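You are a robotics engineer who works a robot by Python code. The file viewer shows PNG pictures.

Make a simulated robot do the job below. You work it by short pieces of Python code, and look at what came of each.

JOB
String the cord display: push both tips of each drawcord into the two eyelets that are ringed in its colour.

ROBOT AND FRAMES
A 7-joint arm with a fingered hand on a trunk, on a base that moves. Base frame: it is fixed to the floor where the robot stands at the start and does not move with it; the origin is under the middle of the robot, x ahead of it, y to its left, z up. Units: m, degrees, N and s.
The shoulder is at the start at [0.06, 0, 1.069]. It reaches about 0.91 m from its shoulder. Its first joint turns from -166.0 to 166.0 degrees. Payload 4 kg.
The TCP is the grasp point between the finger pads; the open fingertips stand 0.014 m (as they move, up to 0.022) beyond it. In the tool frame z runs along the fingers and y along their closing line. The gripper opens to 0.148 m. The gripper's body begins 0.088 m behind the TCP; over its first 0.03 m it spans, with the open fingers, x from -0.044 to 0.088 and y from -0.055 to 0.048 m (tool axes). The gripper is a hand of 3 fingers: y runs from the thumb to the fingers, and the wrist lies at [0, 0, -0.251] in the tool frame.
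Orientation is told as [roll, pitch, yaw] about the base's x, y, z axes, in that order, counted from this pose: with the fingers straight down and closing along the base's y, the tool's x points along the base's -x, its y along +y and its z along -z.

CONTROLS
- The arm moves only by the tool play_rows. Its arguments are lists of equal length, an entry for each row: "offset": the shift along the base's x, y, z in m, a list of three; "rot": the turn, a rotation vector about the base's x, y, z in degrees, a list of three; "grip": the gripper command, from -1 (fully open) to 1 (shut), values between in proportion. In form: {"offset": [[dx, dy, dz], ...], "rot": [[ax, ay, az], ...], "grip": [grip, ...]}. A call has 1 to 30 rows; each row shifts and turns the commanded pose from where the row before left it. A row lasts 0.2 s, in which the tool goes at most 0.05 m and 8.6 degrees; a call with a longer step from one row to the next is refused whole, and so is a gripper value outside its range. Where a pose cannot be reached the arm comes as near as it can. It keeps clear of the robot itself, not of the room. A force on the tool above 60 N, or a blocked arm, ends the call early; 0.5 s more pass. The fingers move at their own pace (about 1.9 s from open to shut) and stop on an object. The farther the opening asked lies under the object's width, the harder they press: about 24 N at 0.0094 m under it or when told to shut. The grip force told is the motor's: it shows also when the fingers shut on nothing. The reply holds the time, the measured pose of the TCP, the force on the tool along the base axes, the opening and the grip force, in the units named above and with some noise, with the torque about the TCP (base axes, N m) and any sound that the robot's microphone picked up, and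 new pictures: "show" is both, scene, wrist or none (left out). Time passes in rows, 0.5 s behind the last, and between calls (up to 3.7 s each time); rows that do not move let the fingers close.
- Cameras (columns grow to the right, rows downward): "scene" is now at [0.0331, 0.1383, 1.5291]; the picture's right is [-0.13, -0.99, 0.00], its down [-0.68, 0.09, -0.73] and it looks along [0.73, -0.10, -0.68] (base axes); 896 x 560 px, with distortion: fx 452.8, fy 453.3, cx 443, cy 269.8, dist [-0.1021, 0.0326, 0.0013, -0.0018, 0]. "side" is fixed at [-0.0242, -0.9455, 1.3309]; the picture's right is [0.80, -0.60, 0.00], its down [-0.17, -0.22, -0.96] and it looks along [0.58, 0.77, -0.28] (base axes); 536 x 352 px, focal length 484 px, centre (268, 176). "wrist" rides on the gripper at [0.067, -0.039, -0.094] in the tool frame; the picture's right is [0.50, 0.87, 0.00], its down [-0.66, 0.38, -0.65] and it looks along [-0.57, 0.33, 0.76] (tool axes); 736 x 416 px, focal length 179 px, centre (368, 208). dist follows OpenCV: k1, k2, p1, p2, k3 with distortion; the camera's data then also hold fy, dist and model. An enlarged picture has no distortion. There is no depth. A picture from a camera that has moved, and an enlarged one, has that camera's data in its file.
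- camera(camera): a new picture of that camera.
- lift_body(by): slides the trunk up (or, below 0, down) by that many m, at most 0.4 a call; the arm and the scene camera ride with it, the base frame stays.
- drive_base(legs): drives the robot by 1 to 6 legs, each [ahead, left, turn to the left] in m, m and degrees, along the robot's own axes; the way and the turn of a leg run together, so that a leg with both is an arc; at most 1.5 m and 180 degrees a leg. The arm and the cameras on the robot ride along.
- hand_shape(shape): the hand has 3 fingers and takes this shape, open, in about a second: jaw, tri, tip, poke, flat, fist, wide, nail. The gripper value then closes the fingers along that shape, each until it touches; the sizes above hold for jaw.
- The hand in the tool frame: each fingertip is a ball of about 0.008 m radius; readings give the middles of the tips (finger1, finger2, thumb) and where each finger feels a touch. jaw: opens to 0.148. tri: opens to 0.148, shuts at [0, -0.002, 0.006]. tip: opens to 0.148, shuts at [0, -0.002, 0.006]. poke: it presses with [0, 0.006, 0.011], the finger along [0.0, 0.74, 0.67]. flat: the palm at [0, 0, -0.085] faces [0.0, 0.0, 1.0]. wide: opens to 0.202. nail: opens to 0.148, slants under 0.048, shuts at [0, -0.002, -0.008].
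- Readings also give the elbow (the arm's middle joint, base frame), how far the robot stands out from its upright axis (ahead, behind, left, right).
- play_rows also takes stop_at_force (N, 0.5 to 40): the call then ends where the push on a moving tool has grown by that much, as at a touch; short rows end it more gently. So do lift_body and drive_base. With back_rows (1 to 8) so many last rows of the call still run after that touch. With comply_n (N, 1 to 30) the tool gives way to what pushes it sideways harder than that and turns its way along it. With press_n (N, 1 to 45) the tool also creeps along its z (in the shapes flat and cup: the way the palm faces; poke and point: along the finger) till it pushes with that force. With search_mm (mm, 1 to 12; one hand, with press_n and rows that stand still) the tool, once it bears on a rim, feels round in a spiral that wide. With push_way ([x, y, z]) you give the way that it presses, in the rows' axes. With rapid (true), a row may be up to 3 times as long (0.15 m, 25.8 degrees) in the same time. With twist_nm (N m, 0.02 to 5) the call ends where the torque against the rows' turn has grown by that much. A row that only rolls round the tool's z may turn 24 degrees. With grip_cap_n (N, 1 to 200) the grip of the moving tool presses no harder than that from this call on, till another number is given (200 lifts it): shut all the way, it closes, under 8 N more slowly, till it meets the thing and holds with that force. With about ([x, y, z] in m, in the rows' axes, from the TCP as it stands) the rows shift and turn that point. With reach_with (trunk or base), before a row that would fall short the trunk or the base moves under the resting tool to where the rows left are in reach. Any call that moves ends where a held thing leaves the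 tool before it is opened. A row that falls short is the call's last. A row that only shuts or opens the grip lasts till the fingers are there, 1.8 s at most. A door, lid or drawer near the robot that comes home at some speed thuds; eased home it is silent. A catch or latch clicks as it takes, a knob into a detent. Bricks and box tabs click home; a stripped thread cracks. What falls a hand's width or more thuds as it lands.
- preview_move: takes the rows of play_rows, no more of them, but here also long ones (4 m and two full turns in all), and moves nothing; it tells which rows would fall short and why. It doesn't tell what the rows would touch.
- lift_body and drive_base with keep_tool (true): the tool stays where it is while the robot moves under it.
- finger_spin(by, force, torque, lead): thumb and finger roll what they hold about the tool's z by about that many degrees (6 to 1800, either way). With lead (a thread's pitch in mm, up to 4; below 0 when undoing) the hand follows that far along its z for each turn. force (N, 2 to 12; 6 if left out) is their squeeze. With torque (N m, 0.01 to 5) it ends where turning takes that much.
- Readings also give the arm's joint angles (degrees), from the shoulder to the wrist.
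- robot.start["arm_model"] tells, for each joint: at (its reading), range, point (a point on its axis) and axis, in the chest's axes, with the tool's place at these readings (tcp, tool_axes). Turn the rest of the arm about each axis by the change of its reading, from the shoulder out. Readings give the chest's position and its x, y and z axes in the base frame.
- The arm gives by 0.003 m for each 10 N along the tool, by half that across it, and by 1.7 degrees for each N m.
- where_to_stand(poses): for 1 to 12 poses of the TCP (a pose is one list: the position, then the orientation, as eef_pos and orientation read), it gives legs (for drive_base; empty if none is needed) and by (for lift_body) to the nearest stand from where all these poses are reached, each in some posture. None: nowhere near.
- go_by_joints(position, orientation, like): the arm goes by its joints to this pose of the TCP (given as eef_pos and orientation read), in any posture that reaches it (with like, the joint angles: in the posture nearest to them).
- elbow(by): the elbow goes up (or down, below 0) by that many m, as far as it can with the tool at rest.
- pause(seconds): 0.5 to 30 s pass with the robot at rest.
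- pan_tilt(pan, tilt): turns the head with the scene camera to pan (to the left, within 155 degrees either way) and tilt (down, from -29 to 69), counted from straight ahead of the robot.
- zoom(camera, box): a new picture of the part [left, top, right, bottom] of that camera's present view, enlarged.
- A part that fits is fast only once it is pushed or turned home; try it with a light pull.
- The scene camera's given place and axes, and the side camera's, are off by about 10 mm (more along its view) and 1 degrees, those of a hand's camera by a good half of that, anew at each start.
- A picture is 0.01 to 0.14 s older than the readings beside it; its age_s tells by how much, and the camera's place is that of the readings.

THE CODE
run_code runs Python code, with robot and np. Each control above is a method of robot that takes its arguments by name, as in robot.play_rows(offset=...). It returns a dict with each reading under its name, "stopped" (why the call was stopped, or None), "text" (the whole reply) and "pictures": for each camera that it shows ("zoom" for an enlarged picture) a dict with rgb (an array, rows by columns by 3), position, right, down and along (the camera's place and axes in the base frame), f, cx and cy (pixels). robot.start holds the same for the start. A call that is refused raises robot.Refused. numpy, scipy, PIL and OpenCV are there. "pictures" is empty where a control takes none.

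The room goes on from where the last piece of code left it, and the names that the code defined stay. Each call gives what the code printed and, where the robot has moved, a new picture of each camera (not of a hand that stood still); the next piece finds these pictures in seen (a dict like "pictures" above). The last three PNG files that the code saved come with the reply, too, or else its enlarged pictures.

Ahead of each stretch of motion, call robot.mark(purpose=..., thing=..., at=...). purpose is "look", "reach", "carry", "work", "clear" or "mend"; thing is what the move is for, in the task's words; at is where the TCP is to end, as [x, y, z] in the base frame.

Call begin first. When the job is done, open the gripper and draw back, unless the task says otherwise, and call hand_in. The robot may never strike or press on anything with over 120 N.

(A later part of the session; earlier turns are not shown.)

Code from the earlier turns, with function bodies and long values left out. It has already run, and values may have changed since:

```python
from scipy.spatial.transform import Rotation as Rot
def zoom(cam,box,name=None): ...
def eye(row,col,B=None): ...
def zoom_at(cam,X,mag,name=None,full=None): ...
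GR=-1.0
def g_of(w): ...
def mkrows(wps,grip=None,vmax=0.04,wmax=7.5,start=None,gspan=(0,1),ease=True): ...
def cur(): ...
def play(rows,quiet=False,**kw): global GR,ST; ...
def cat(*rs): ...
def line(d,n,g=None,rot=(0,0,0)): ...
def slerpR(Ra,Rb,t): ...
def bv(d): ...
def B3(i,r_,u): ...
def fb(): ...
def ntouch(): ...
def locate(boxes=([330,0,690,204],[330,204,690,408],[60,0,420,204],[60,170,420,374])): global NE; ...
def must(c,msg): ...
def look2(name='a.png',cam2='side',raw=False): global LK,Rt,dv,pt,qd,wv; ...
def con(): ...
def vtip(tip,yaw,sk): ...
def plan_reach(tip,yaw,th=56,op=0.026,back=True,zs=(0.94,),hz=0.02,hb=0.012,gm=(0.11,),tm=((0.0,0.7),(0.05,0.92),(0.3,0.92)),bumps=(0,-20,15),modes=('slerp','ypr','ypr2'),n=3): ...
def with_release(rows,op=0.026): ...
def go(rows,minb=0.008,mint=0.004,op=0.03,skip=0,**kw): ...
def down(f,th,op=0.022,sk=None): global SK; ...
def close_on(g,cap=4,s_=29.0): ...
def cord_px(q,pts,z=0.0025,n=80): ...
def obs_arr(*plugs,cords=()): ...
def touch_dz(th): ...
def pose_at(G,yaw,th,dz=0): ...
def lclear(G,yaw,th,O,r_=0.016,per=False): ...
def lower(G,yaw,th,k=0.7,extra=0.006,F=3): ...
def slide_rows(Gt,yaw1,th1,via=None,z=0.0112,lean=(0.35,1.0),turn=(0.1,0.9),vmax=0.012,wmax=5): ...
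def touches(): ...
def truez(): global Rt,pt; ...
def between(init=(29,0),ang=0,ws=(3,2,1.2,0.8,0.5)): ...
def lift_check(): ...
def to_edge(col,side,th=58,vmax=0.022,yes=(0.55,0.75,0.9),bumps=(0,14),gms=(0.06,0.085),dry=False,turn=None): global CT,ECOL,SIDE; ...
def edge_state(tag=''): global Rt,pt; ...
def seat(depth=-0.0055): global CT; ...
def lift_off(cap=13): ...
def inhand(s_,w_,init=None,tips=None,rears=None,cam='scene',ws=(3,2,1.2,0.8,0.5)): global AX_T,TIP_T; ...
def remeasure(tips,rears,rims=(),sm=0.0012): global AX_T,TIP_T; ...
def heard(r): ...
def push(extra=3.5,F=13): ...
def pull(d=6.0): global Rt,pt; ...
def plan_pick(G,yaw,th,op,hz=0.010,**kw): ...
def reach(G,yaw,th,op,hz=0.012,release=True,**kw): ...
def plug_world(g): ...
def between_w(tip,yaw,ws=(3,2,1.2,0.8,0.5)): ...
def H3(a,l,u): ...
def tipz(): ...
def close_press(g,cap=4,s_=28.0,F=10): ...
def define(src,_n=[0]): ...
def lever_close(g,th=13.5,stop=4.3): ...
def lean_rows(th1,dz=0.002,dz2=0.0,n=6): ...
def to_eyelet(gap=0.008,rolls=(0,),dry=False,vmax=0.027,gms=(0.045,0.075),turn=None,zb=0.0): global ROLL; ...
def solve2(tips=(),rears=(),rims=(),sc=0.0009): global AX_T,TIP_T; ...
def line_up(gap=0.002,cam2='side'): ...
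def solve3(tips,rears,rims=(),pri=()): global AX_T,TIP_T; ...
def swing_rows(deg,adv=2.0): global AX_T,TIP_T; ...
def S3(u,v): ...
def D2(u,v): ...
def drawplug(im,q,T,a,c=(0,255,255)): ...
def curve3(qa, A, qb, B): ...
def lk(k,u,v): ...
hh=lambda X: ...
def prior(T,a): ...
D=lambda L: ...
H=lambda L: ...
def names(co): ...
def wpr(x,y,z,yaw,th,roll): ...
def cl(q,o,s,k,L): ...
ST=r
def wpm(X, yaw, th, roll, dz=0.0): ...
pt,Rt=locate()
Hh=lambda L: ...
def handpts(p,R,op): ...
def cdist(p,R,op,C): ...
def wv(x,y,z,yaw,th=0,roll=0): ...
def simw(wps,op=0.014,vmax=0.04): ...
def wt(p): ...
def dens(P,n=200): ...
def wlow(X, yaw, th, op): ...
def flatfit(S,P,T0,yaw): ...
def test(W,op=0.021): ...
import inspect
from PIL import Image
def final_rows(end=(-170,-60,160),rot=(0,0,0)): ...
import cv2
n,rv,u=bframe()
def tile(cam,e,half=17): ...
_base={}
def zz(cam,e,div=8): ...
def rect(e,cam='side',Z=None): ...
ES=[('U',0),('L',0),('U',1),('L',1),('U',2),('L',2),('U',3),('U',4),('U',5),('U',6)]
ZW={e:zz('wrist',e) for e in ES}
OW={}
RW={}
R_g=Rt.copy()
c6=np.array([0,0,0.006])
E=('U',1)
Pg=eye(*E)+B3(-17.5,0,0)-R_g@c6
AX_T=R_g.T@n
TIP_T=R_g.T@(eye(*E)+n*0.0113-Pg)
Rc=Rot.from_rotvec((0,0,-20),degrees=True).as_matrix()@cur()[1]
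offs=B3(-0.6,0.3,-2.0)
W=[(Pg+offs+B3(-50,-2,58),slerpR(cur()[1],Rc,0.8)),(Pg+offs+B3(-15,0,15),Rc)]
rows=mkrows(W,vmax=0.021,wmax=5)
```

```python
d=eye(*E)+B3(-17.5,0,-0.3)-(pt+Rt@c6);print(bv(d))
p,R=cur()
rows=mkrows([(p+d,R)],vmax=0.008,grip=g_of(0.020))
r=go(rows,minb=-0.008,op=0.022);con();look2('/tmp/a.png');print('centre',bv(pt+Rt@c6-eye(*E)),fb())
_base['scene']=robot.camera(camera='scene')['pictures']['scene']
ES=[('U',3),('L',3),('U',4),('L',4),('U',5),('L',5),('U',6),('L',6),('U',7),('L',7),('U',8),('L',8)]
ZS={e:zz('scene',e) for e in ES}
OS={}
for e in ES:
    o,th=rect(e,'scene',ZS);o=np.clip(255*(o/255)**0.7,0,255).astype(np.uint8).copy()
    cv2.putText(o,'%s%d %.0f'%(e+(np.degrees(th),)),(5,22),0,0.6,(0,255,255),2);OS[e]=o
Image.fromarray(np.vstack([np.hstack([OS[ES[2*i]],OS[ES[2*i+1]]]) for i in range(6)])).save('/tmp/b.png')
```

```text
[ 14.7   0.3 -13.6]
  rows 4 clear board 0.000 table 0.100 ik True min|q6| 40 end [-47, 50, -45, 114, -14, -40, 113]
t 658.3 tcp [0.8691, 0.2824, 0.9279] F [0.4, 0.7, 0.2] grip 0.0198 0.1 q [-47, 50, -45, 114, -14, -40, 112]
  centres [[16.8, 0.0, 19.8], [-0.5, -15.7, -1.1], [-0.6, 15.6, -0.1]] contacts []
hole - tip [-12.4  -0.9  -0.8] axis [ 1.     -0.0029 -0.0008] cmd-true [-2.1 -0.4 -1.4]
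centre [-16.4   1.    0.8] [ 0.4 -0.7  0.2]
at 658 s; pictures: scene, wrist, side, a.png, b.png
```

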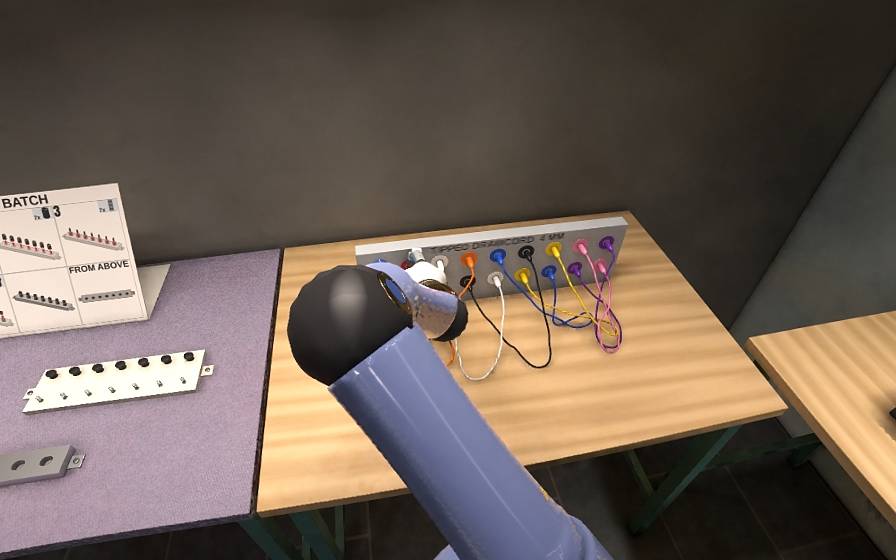

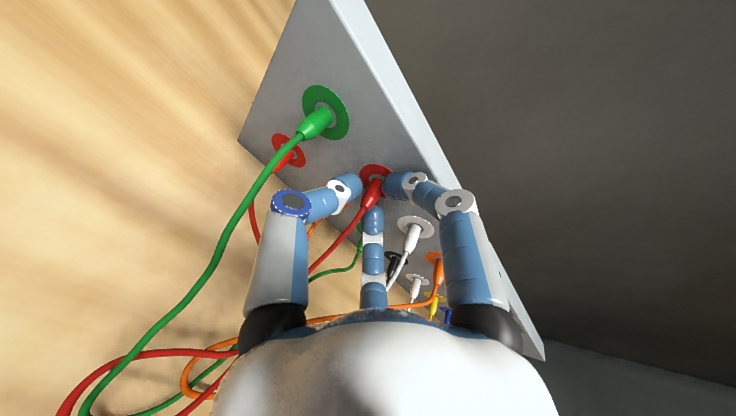

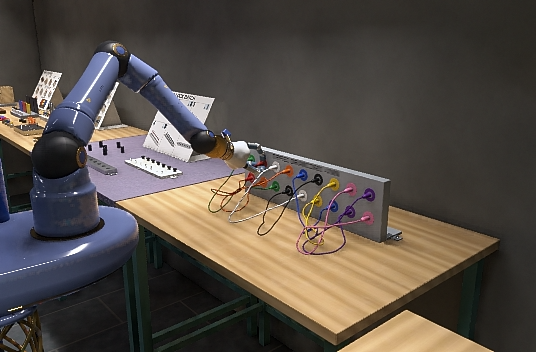

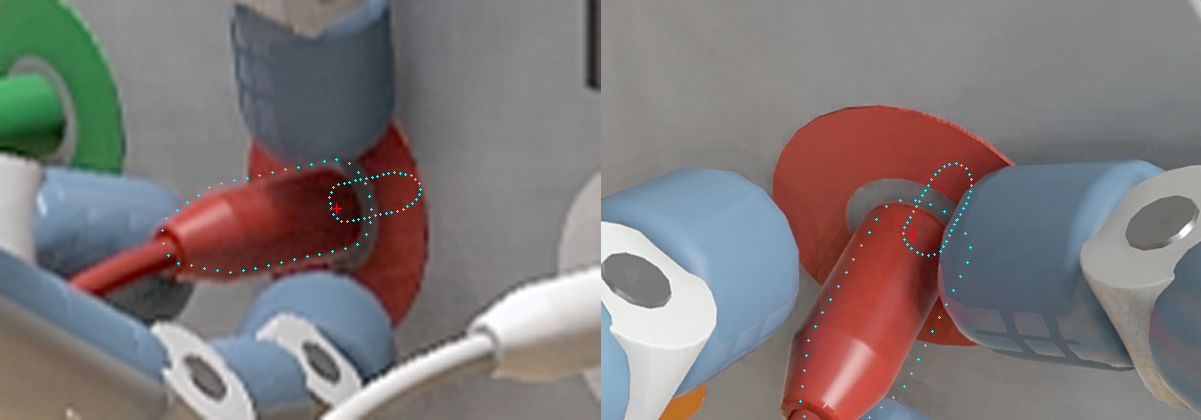

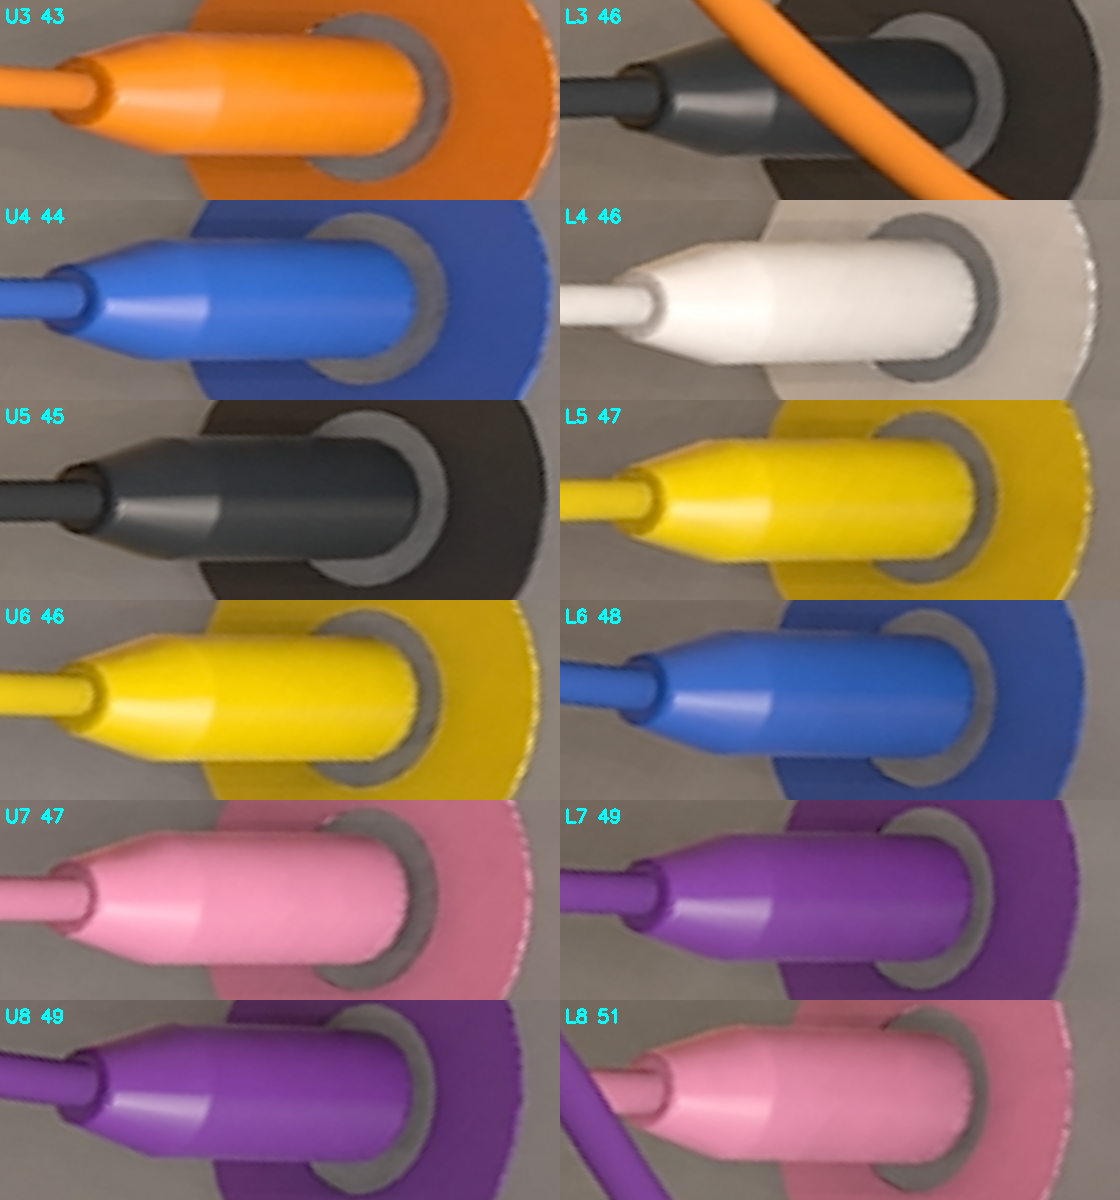

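```python
robot.mark(purpose='work',thing='red drawcord tip, pressed fully home in its upper eyelet',at=(Pg+n*0.001).tolist())
play(cat(line(B3(-1.2,-0.6,-1.0),1,g_of(0.0155)),line([0,0,0],1,g_of(0.010)),line([0,0,0],1,1.0)),grip_cap_n=14);con();print('force',fb())
pt,Rt=locate();AX_T=Rt.T@n;TIP_T=Rt.T@(eye(*E)+n*0.0113-pt);print('centre',bv(pt+Rt@c6-eye(*E)))
must(ntouch()==3,'not held')
z0=zoom('wrist',(345,155,415,215))
r=play(line(B3(7,0,0),3),stop_at_force=12);con();print('force',fb(),heard(r));look2('/tmp/a.png')
z1=zoom('wrist',(345,155,415,215));Image.fromarray(np.hstack([z0['rgb'],z1['rgb']])).save('/tmp/b.png')
```

```text
t 659.4 tcp [0.8678, 0.2837, 0.9262] F [0.6, -0.6, 1.9] grip 0.0151 9.5 q [-47, 50, -45, 114, -14, -40, 112]
  centres [[11.8, 0.3, 16.7], [-0.1, -10.6, 2.8], [1.1, 10.3, 0.7]] contacts [[13.5, 0.3, 11.2], [2.4, -4.3, 5.2], [1.7, 5.9, 5.0]]
force [0.5 0.2 1.8]
centre [-18.   -0.4   0. ]
t 660.4 tcp [0.8709, 0.2832, 0.9278] F [-9.5, 0.5, 3.2] grip 0.0151 14.7 q [-46, 50, -45, 113, -14, -40, 112]
  centres [[11.8, 0.3, 16.7], [-0.3, -9.4, 2.3], [1.1, 10.3, 0.7]] contacts [[13.9, 1.4, 9.4], [0.9, -4.0, 5.0], [0.6, 6.2, 4.6]]
force [-9.5 -1.1  3.2] []
hole - tip [-13.7  -0.9  -0.8] axis [ 1.     -0.0007  0.0004] cmd-true [ 3.  -0.5 -2.4]
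at 660 s; pictures: scene, wrist, side, a.png, b.png
```

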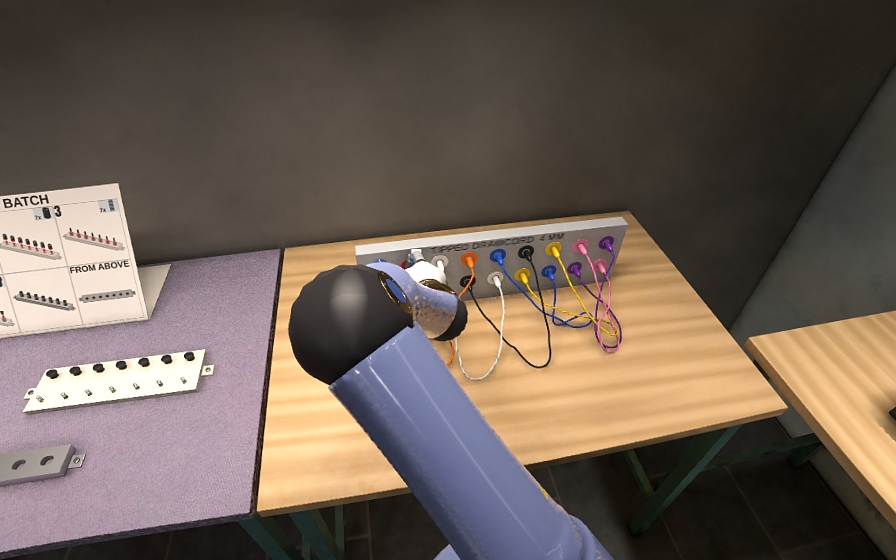

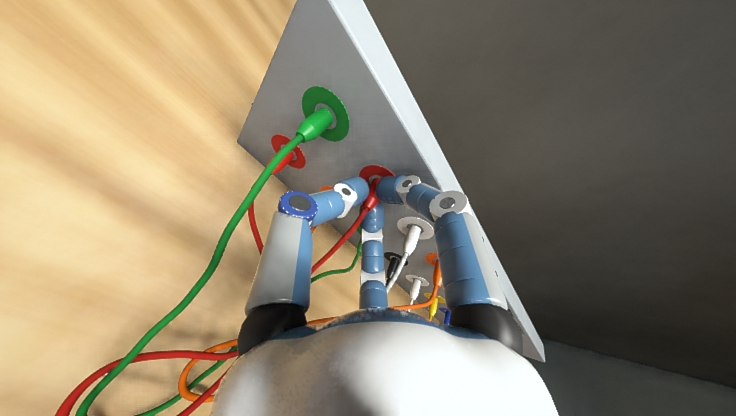

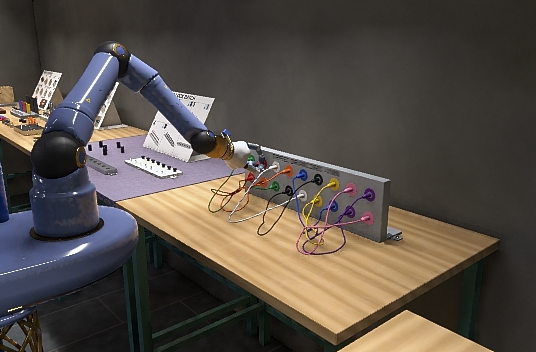

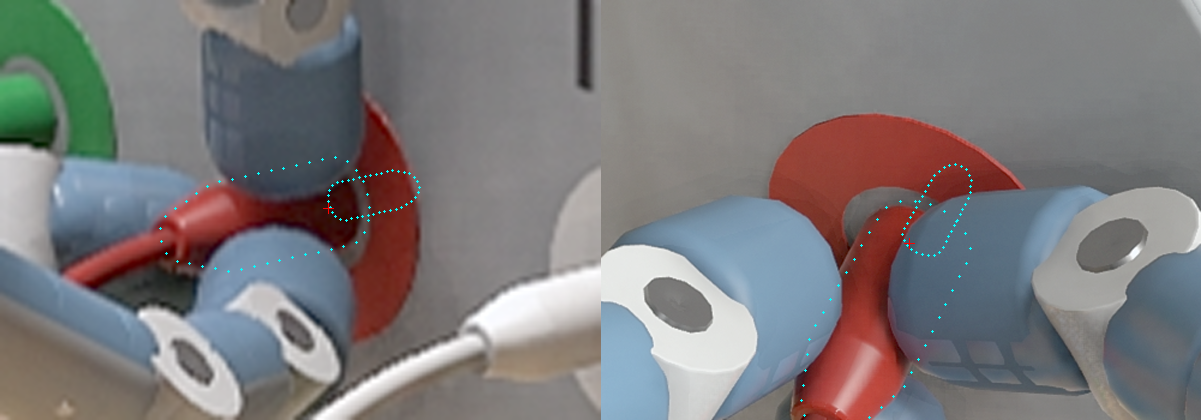

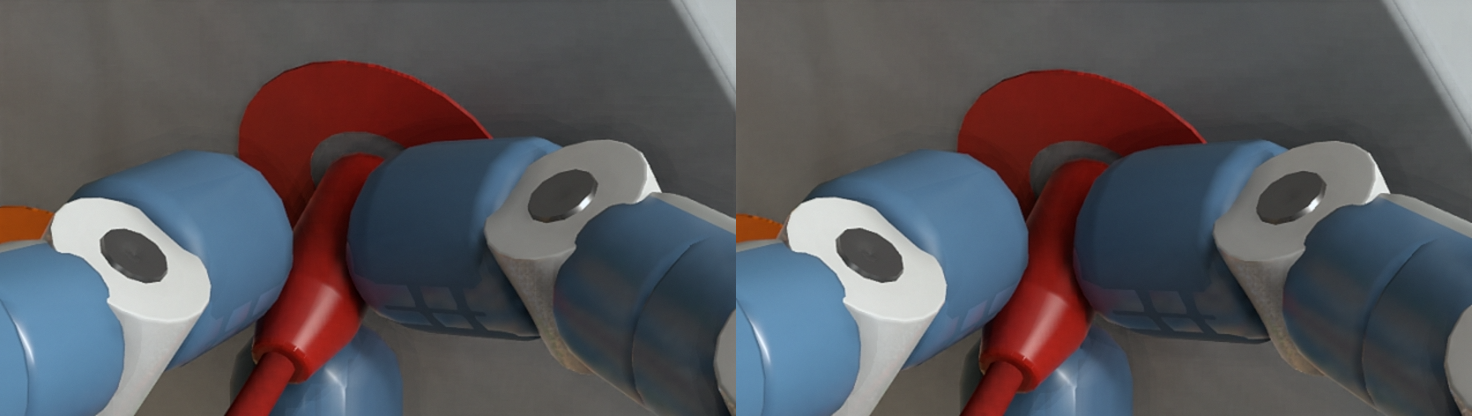

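```python
r=play(line(B3(3,0,0),2),stop_at_force=6);con();print('force',fb(),heard(r))
z2=zoom('wrist',(345,155,415,215))
f_=abs(fb()[0])
r=play(cat(line(B3(-(2.0+f_*0.55),0,0),2),line([0,0,0],1)));con();print('force',fb(),heard(r));look2('/tmp/a.png')
z3=zoom('wrist',(345,155,415,215))
Image.fromarray(np.vstack([np.hstack([z0['rgb'],z1['rgb']]),np.hstack([z2['rgb'],z3['rgb']])])).save('/tmp/b.png')
```

```text
t 661.3 tcp [0.8716, 0.2836, 0.9274] F [-14.0, 0.7, 4.9] grip 0.0153 13.8 q [-46, 50, -44, 113, -14, -40, 112]
  centres [[10.6, 1.1, 16.1], [-0.3, -9.4, 2.3], [1.1, 10.3, 0.7]] contacts [[14.0, 1.9, 10.0], [-0.1, -3.8, 4.2], [1.7, 6.1, 4.7]]
force [-13.9  -1.5   4.9] []
t 662.1 tcp [0.8703, 0.2835, 0.9278] F [3.6, -0.2, 2.1] grip 0.0157 13.5 q [-47, 50, -45, 114, -14, -40, 112]
  centres [[12.1, 0.2, 17.0], [0.4, -11.2, 3.0], [-0.3, 10.7, 2.1]] contacts [[13.0, 1.5, 10.7], [0.5, -5.2, 5.5], [1.6, 6.7, 5.6]]
force [3.6 0.4 2.1] []
hole - tip [-13.   -0.7  -0.6] axis [1.     0.0011 0.0027] cmd-true [-3.  -0.3 -2.2]
at 662 s; pictures: scene, wrist, side, a.png, b.png
```

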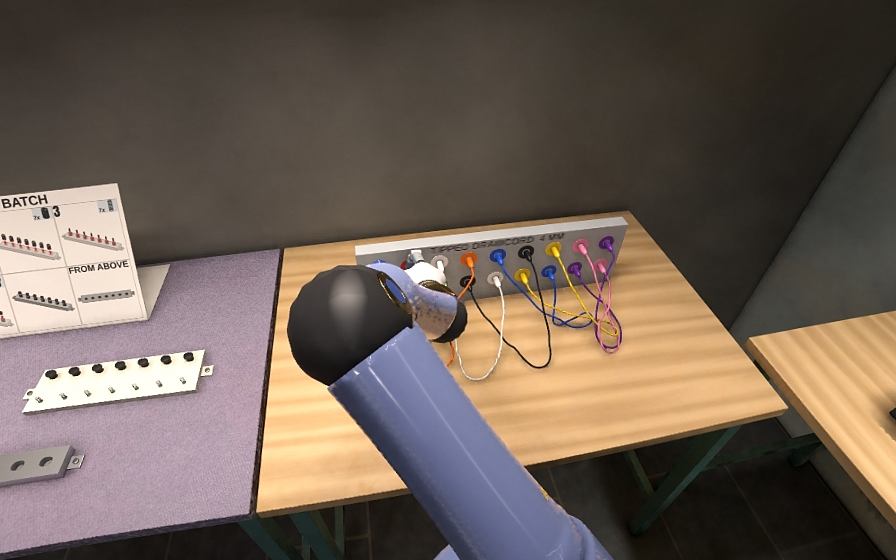

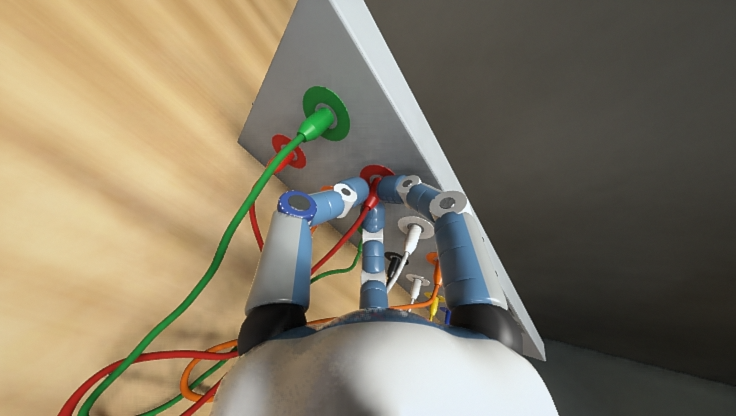

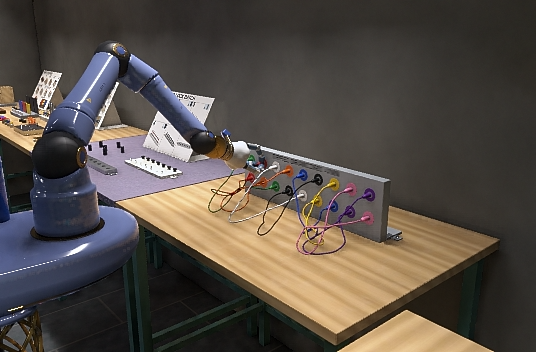

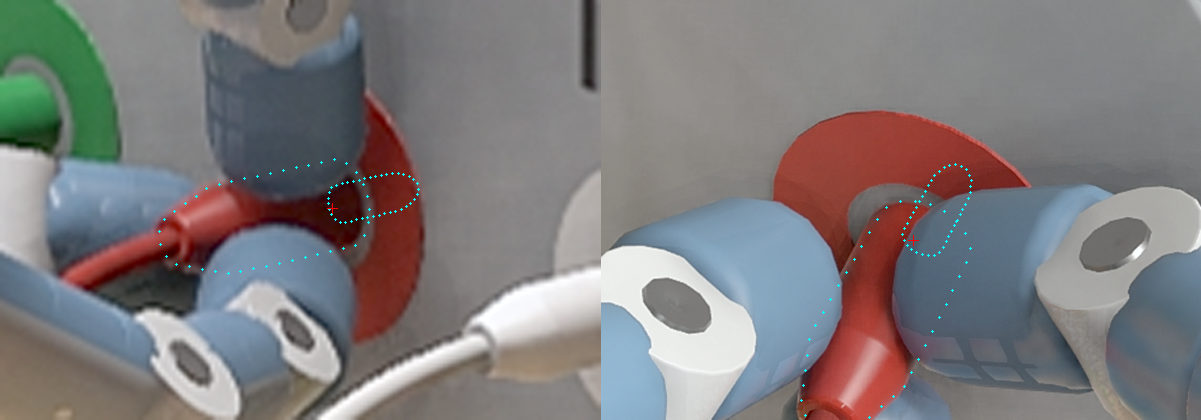

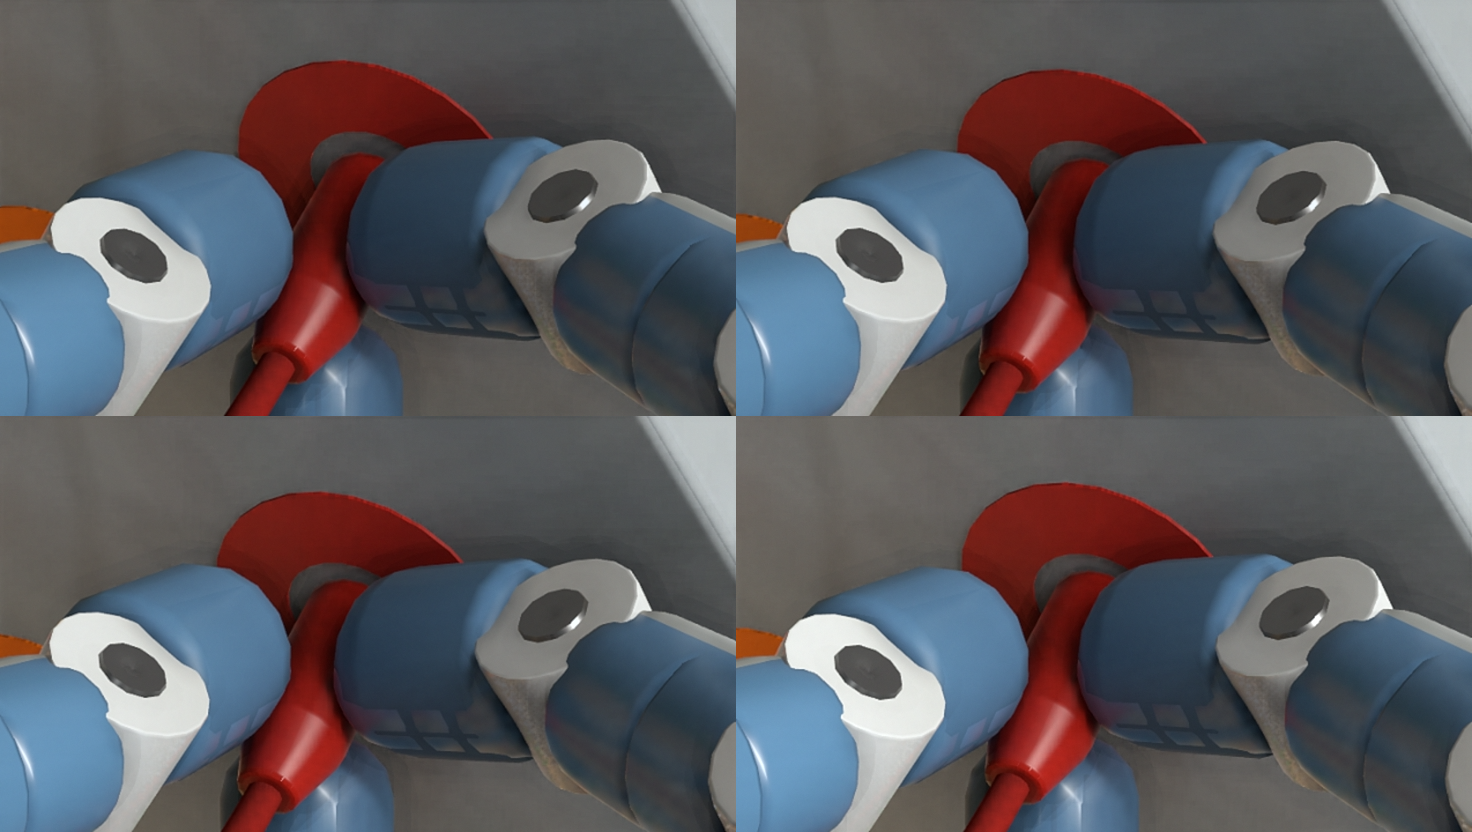

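```python
p,R=cur();R2=Rot.from_rotvec((0,0,20),degrees=True).as_matrix()@R
W=[(p+B3(-25,0,6),R),(p+B3(-58,-2,48),slerpR(R,R2,0.15)),(p+B3(-125,-30,150),R2)]
rows=mkrows(W,vmax=0.028,wmax=7);N=len(rows['grip'])
o=np.array(rows['offset']);first=B3(1.5,0,-0.5);o[0]-=first;rows['offset']=o.tolist()
z=np.cumsum(o[:,2]);g=[g_of(0.017)]+[g_of(0.024)]*(N-1);k=int(np.argmax(z>0.055))
for i in range(k,N): g[i]=-1.0 if i>k else 0.0
rows['grip']=g;rows=cat(line(first,1,g_of(0.0135)),rows)
robot.mark(purpose='clear',thing='red drawcord, let go; hand drawn back from the cord display',at=W[-1][0].tolist())
r=go(rows,minb=-0.006,op=0.024,skip=1,grip_cap_n=5);print(heard(r))
_base={}
T_={(r_,c_):tile('side',(r_,c_)) for r_ in 'UL' for c_ in range(9)}
im=np.vstack([np.hstack([T_[(r_,c_)][:200,50:270] for c_ in cs]) for cs in (range(0,5),range(4,9)) for r_ in 'UL'])
Image.fromarray(im).save('/tmp/a.png')
zoom_at('side',eye('L',4)+B3(-30,0,20),2.6,'/tmp/c.png')
```

```text
rows 10 clear board -0.001 table 0.098 ik True min|q6| 33 end [-55, 8, -52, 133, -50, -33, 109]
t 664.6 tcp [0.7391, 0.3028, 1.0753] F [0.0, -0.2, 0.2] grip 0.1402 0.1 q [-54, 8, -50, 133, -50, -32, 109]
[]
at 665 s; pictures: scene, wrist, side, a.png, c.png
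```

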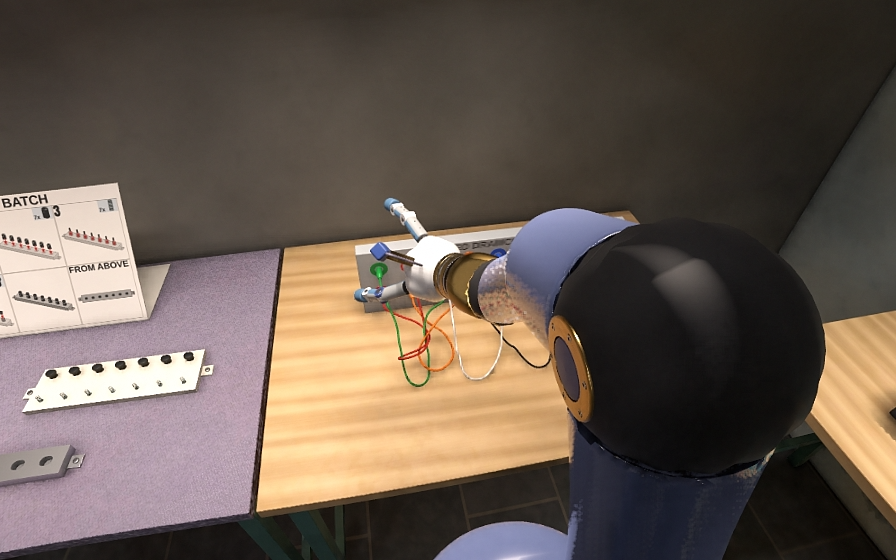

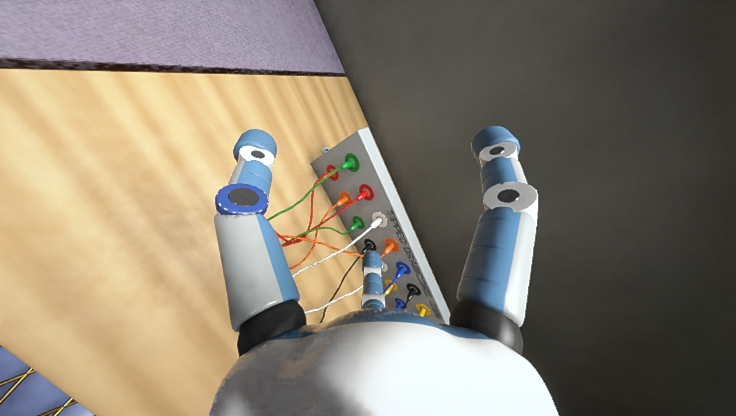

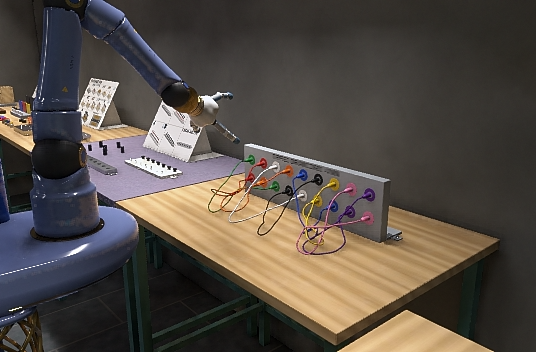

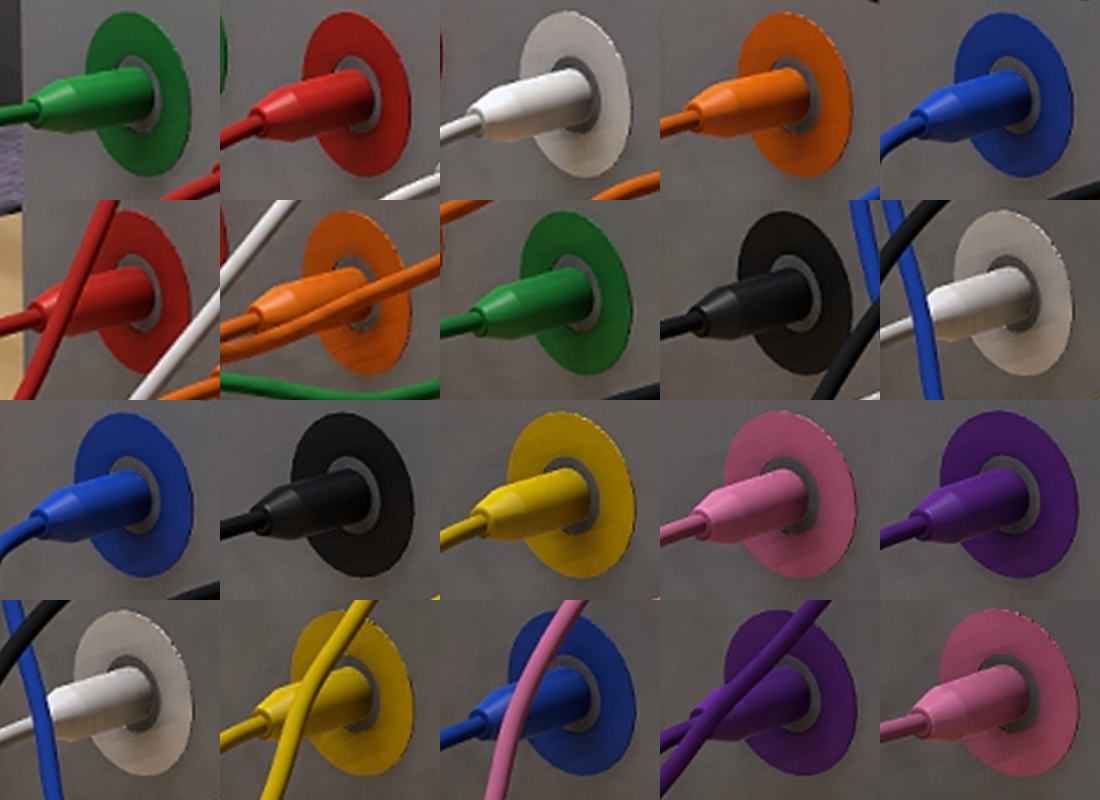

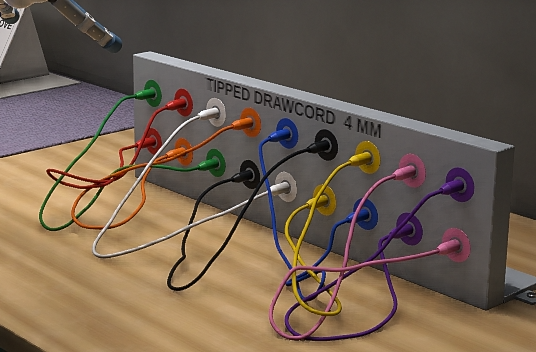

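Request:
hand_in()

```text
Handed in.
```

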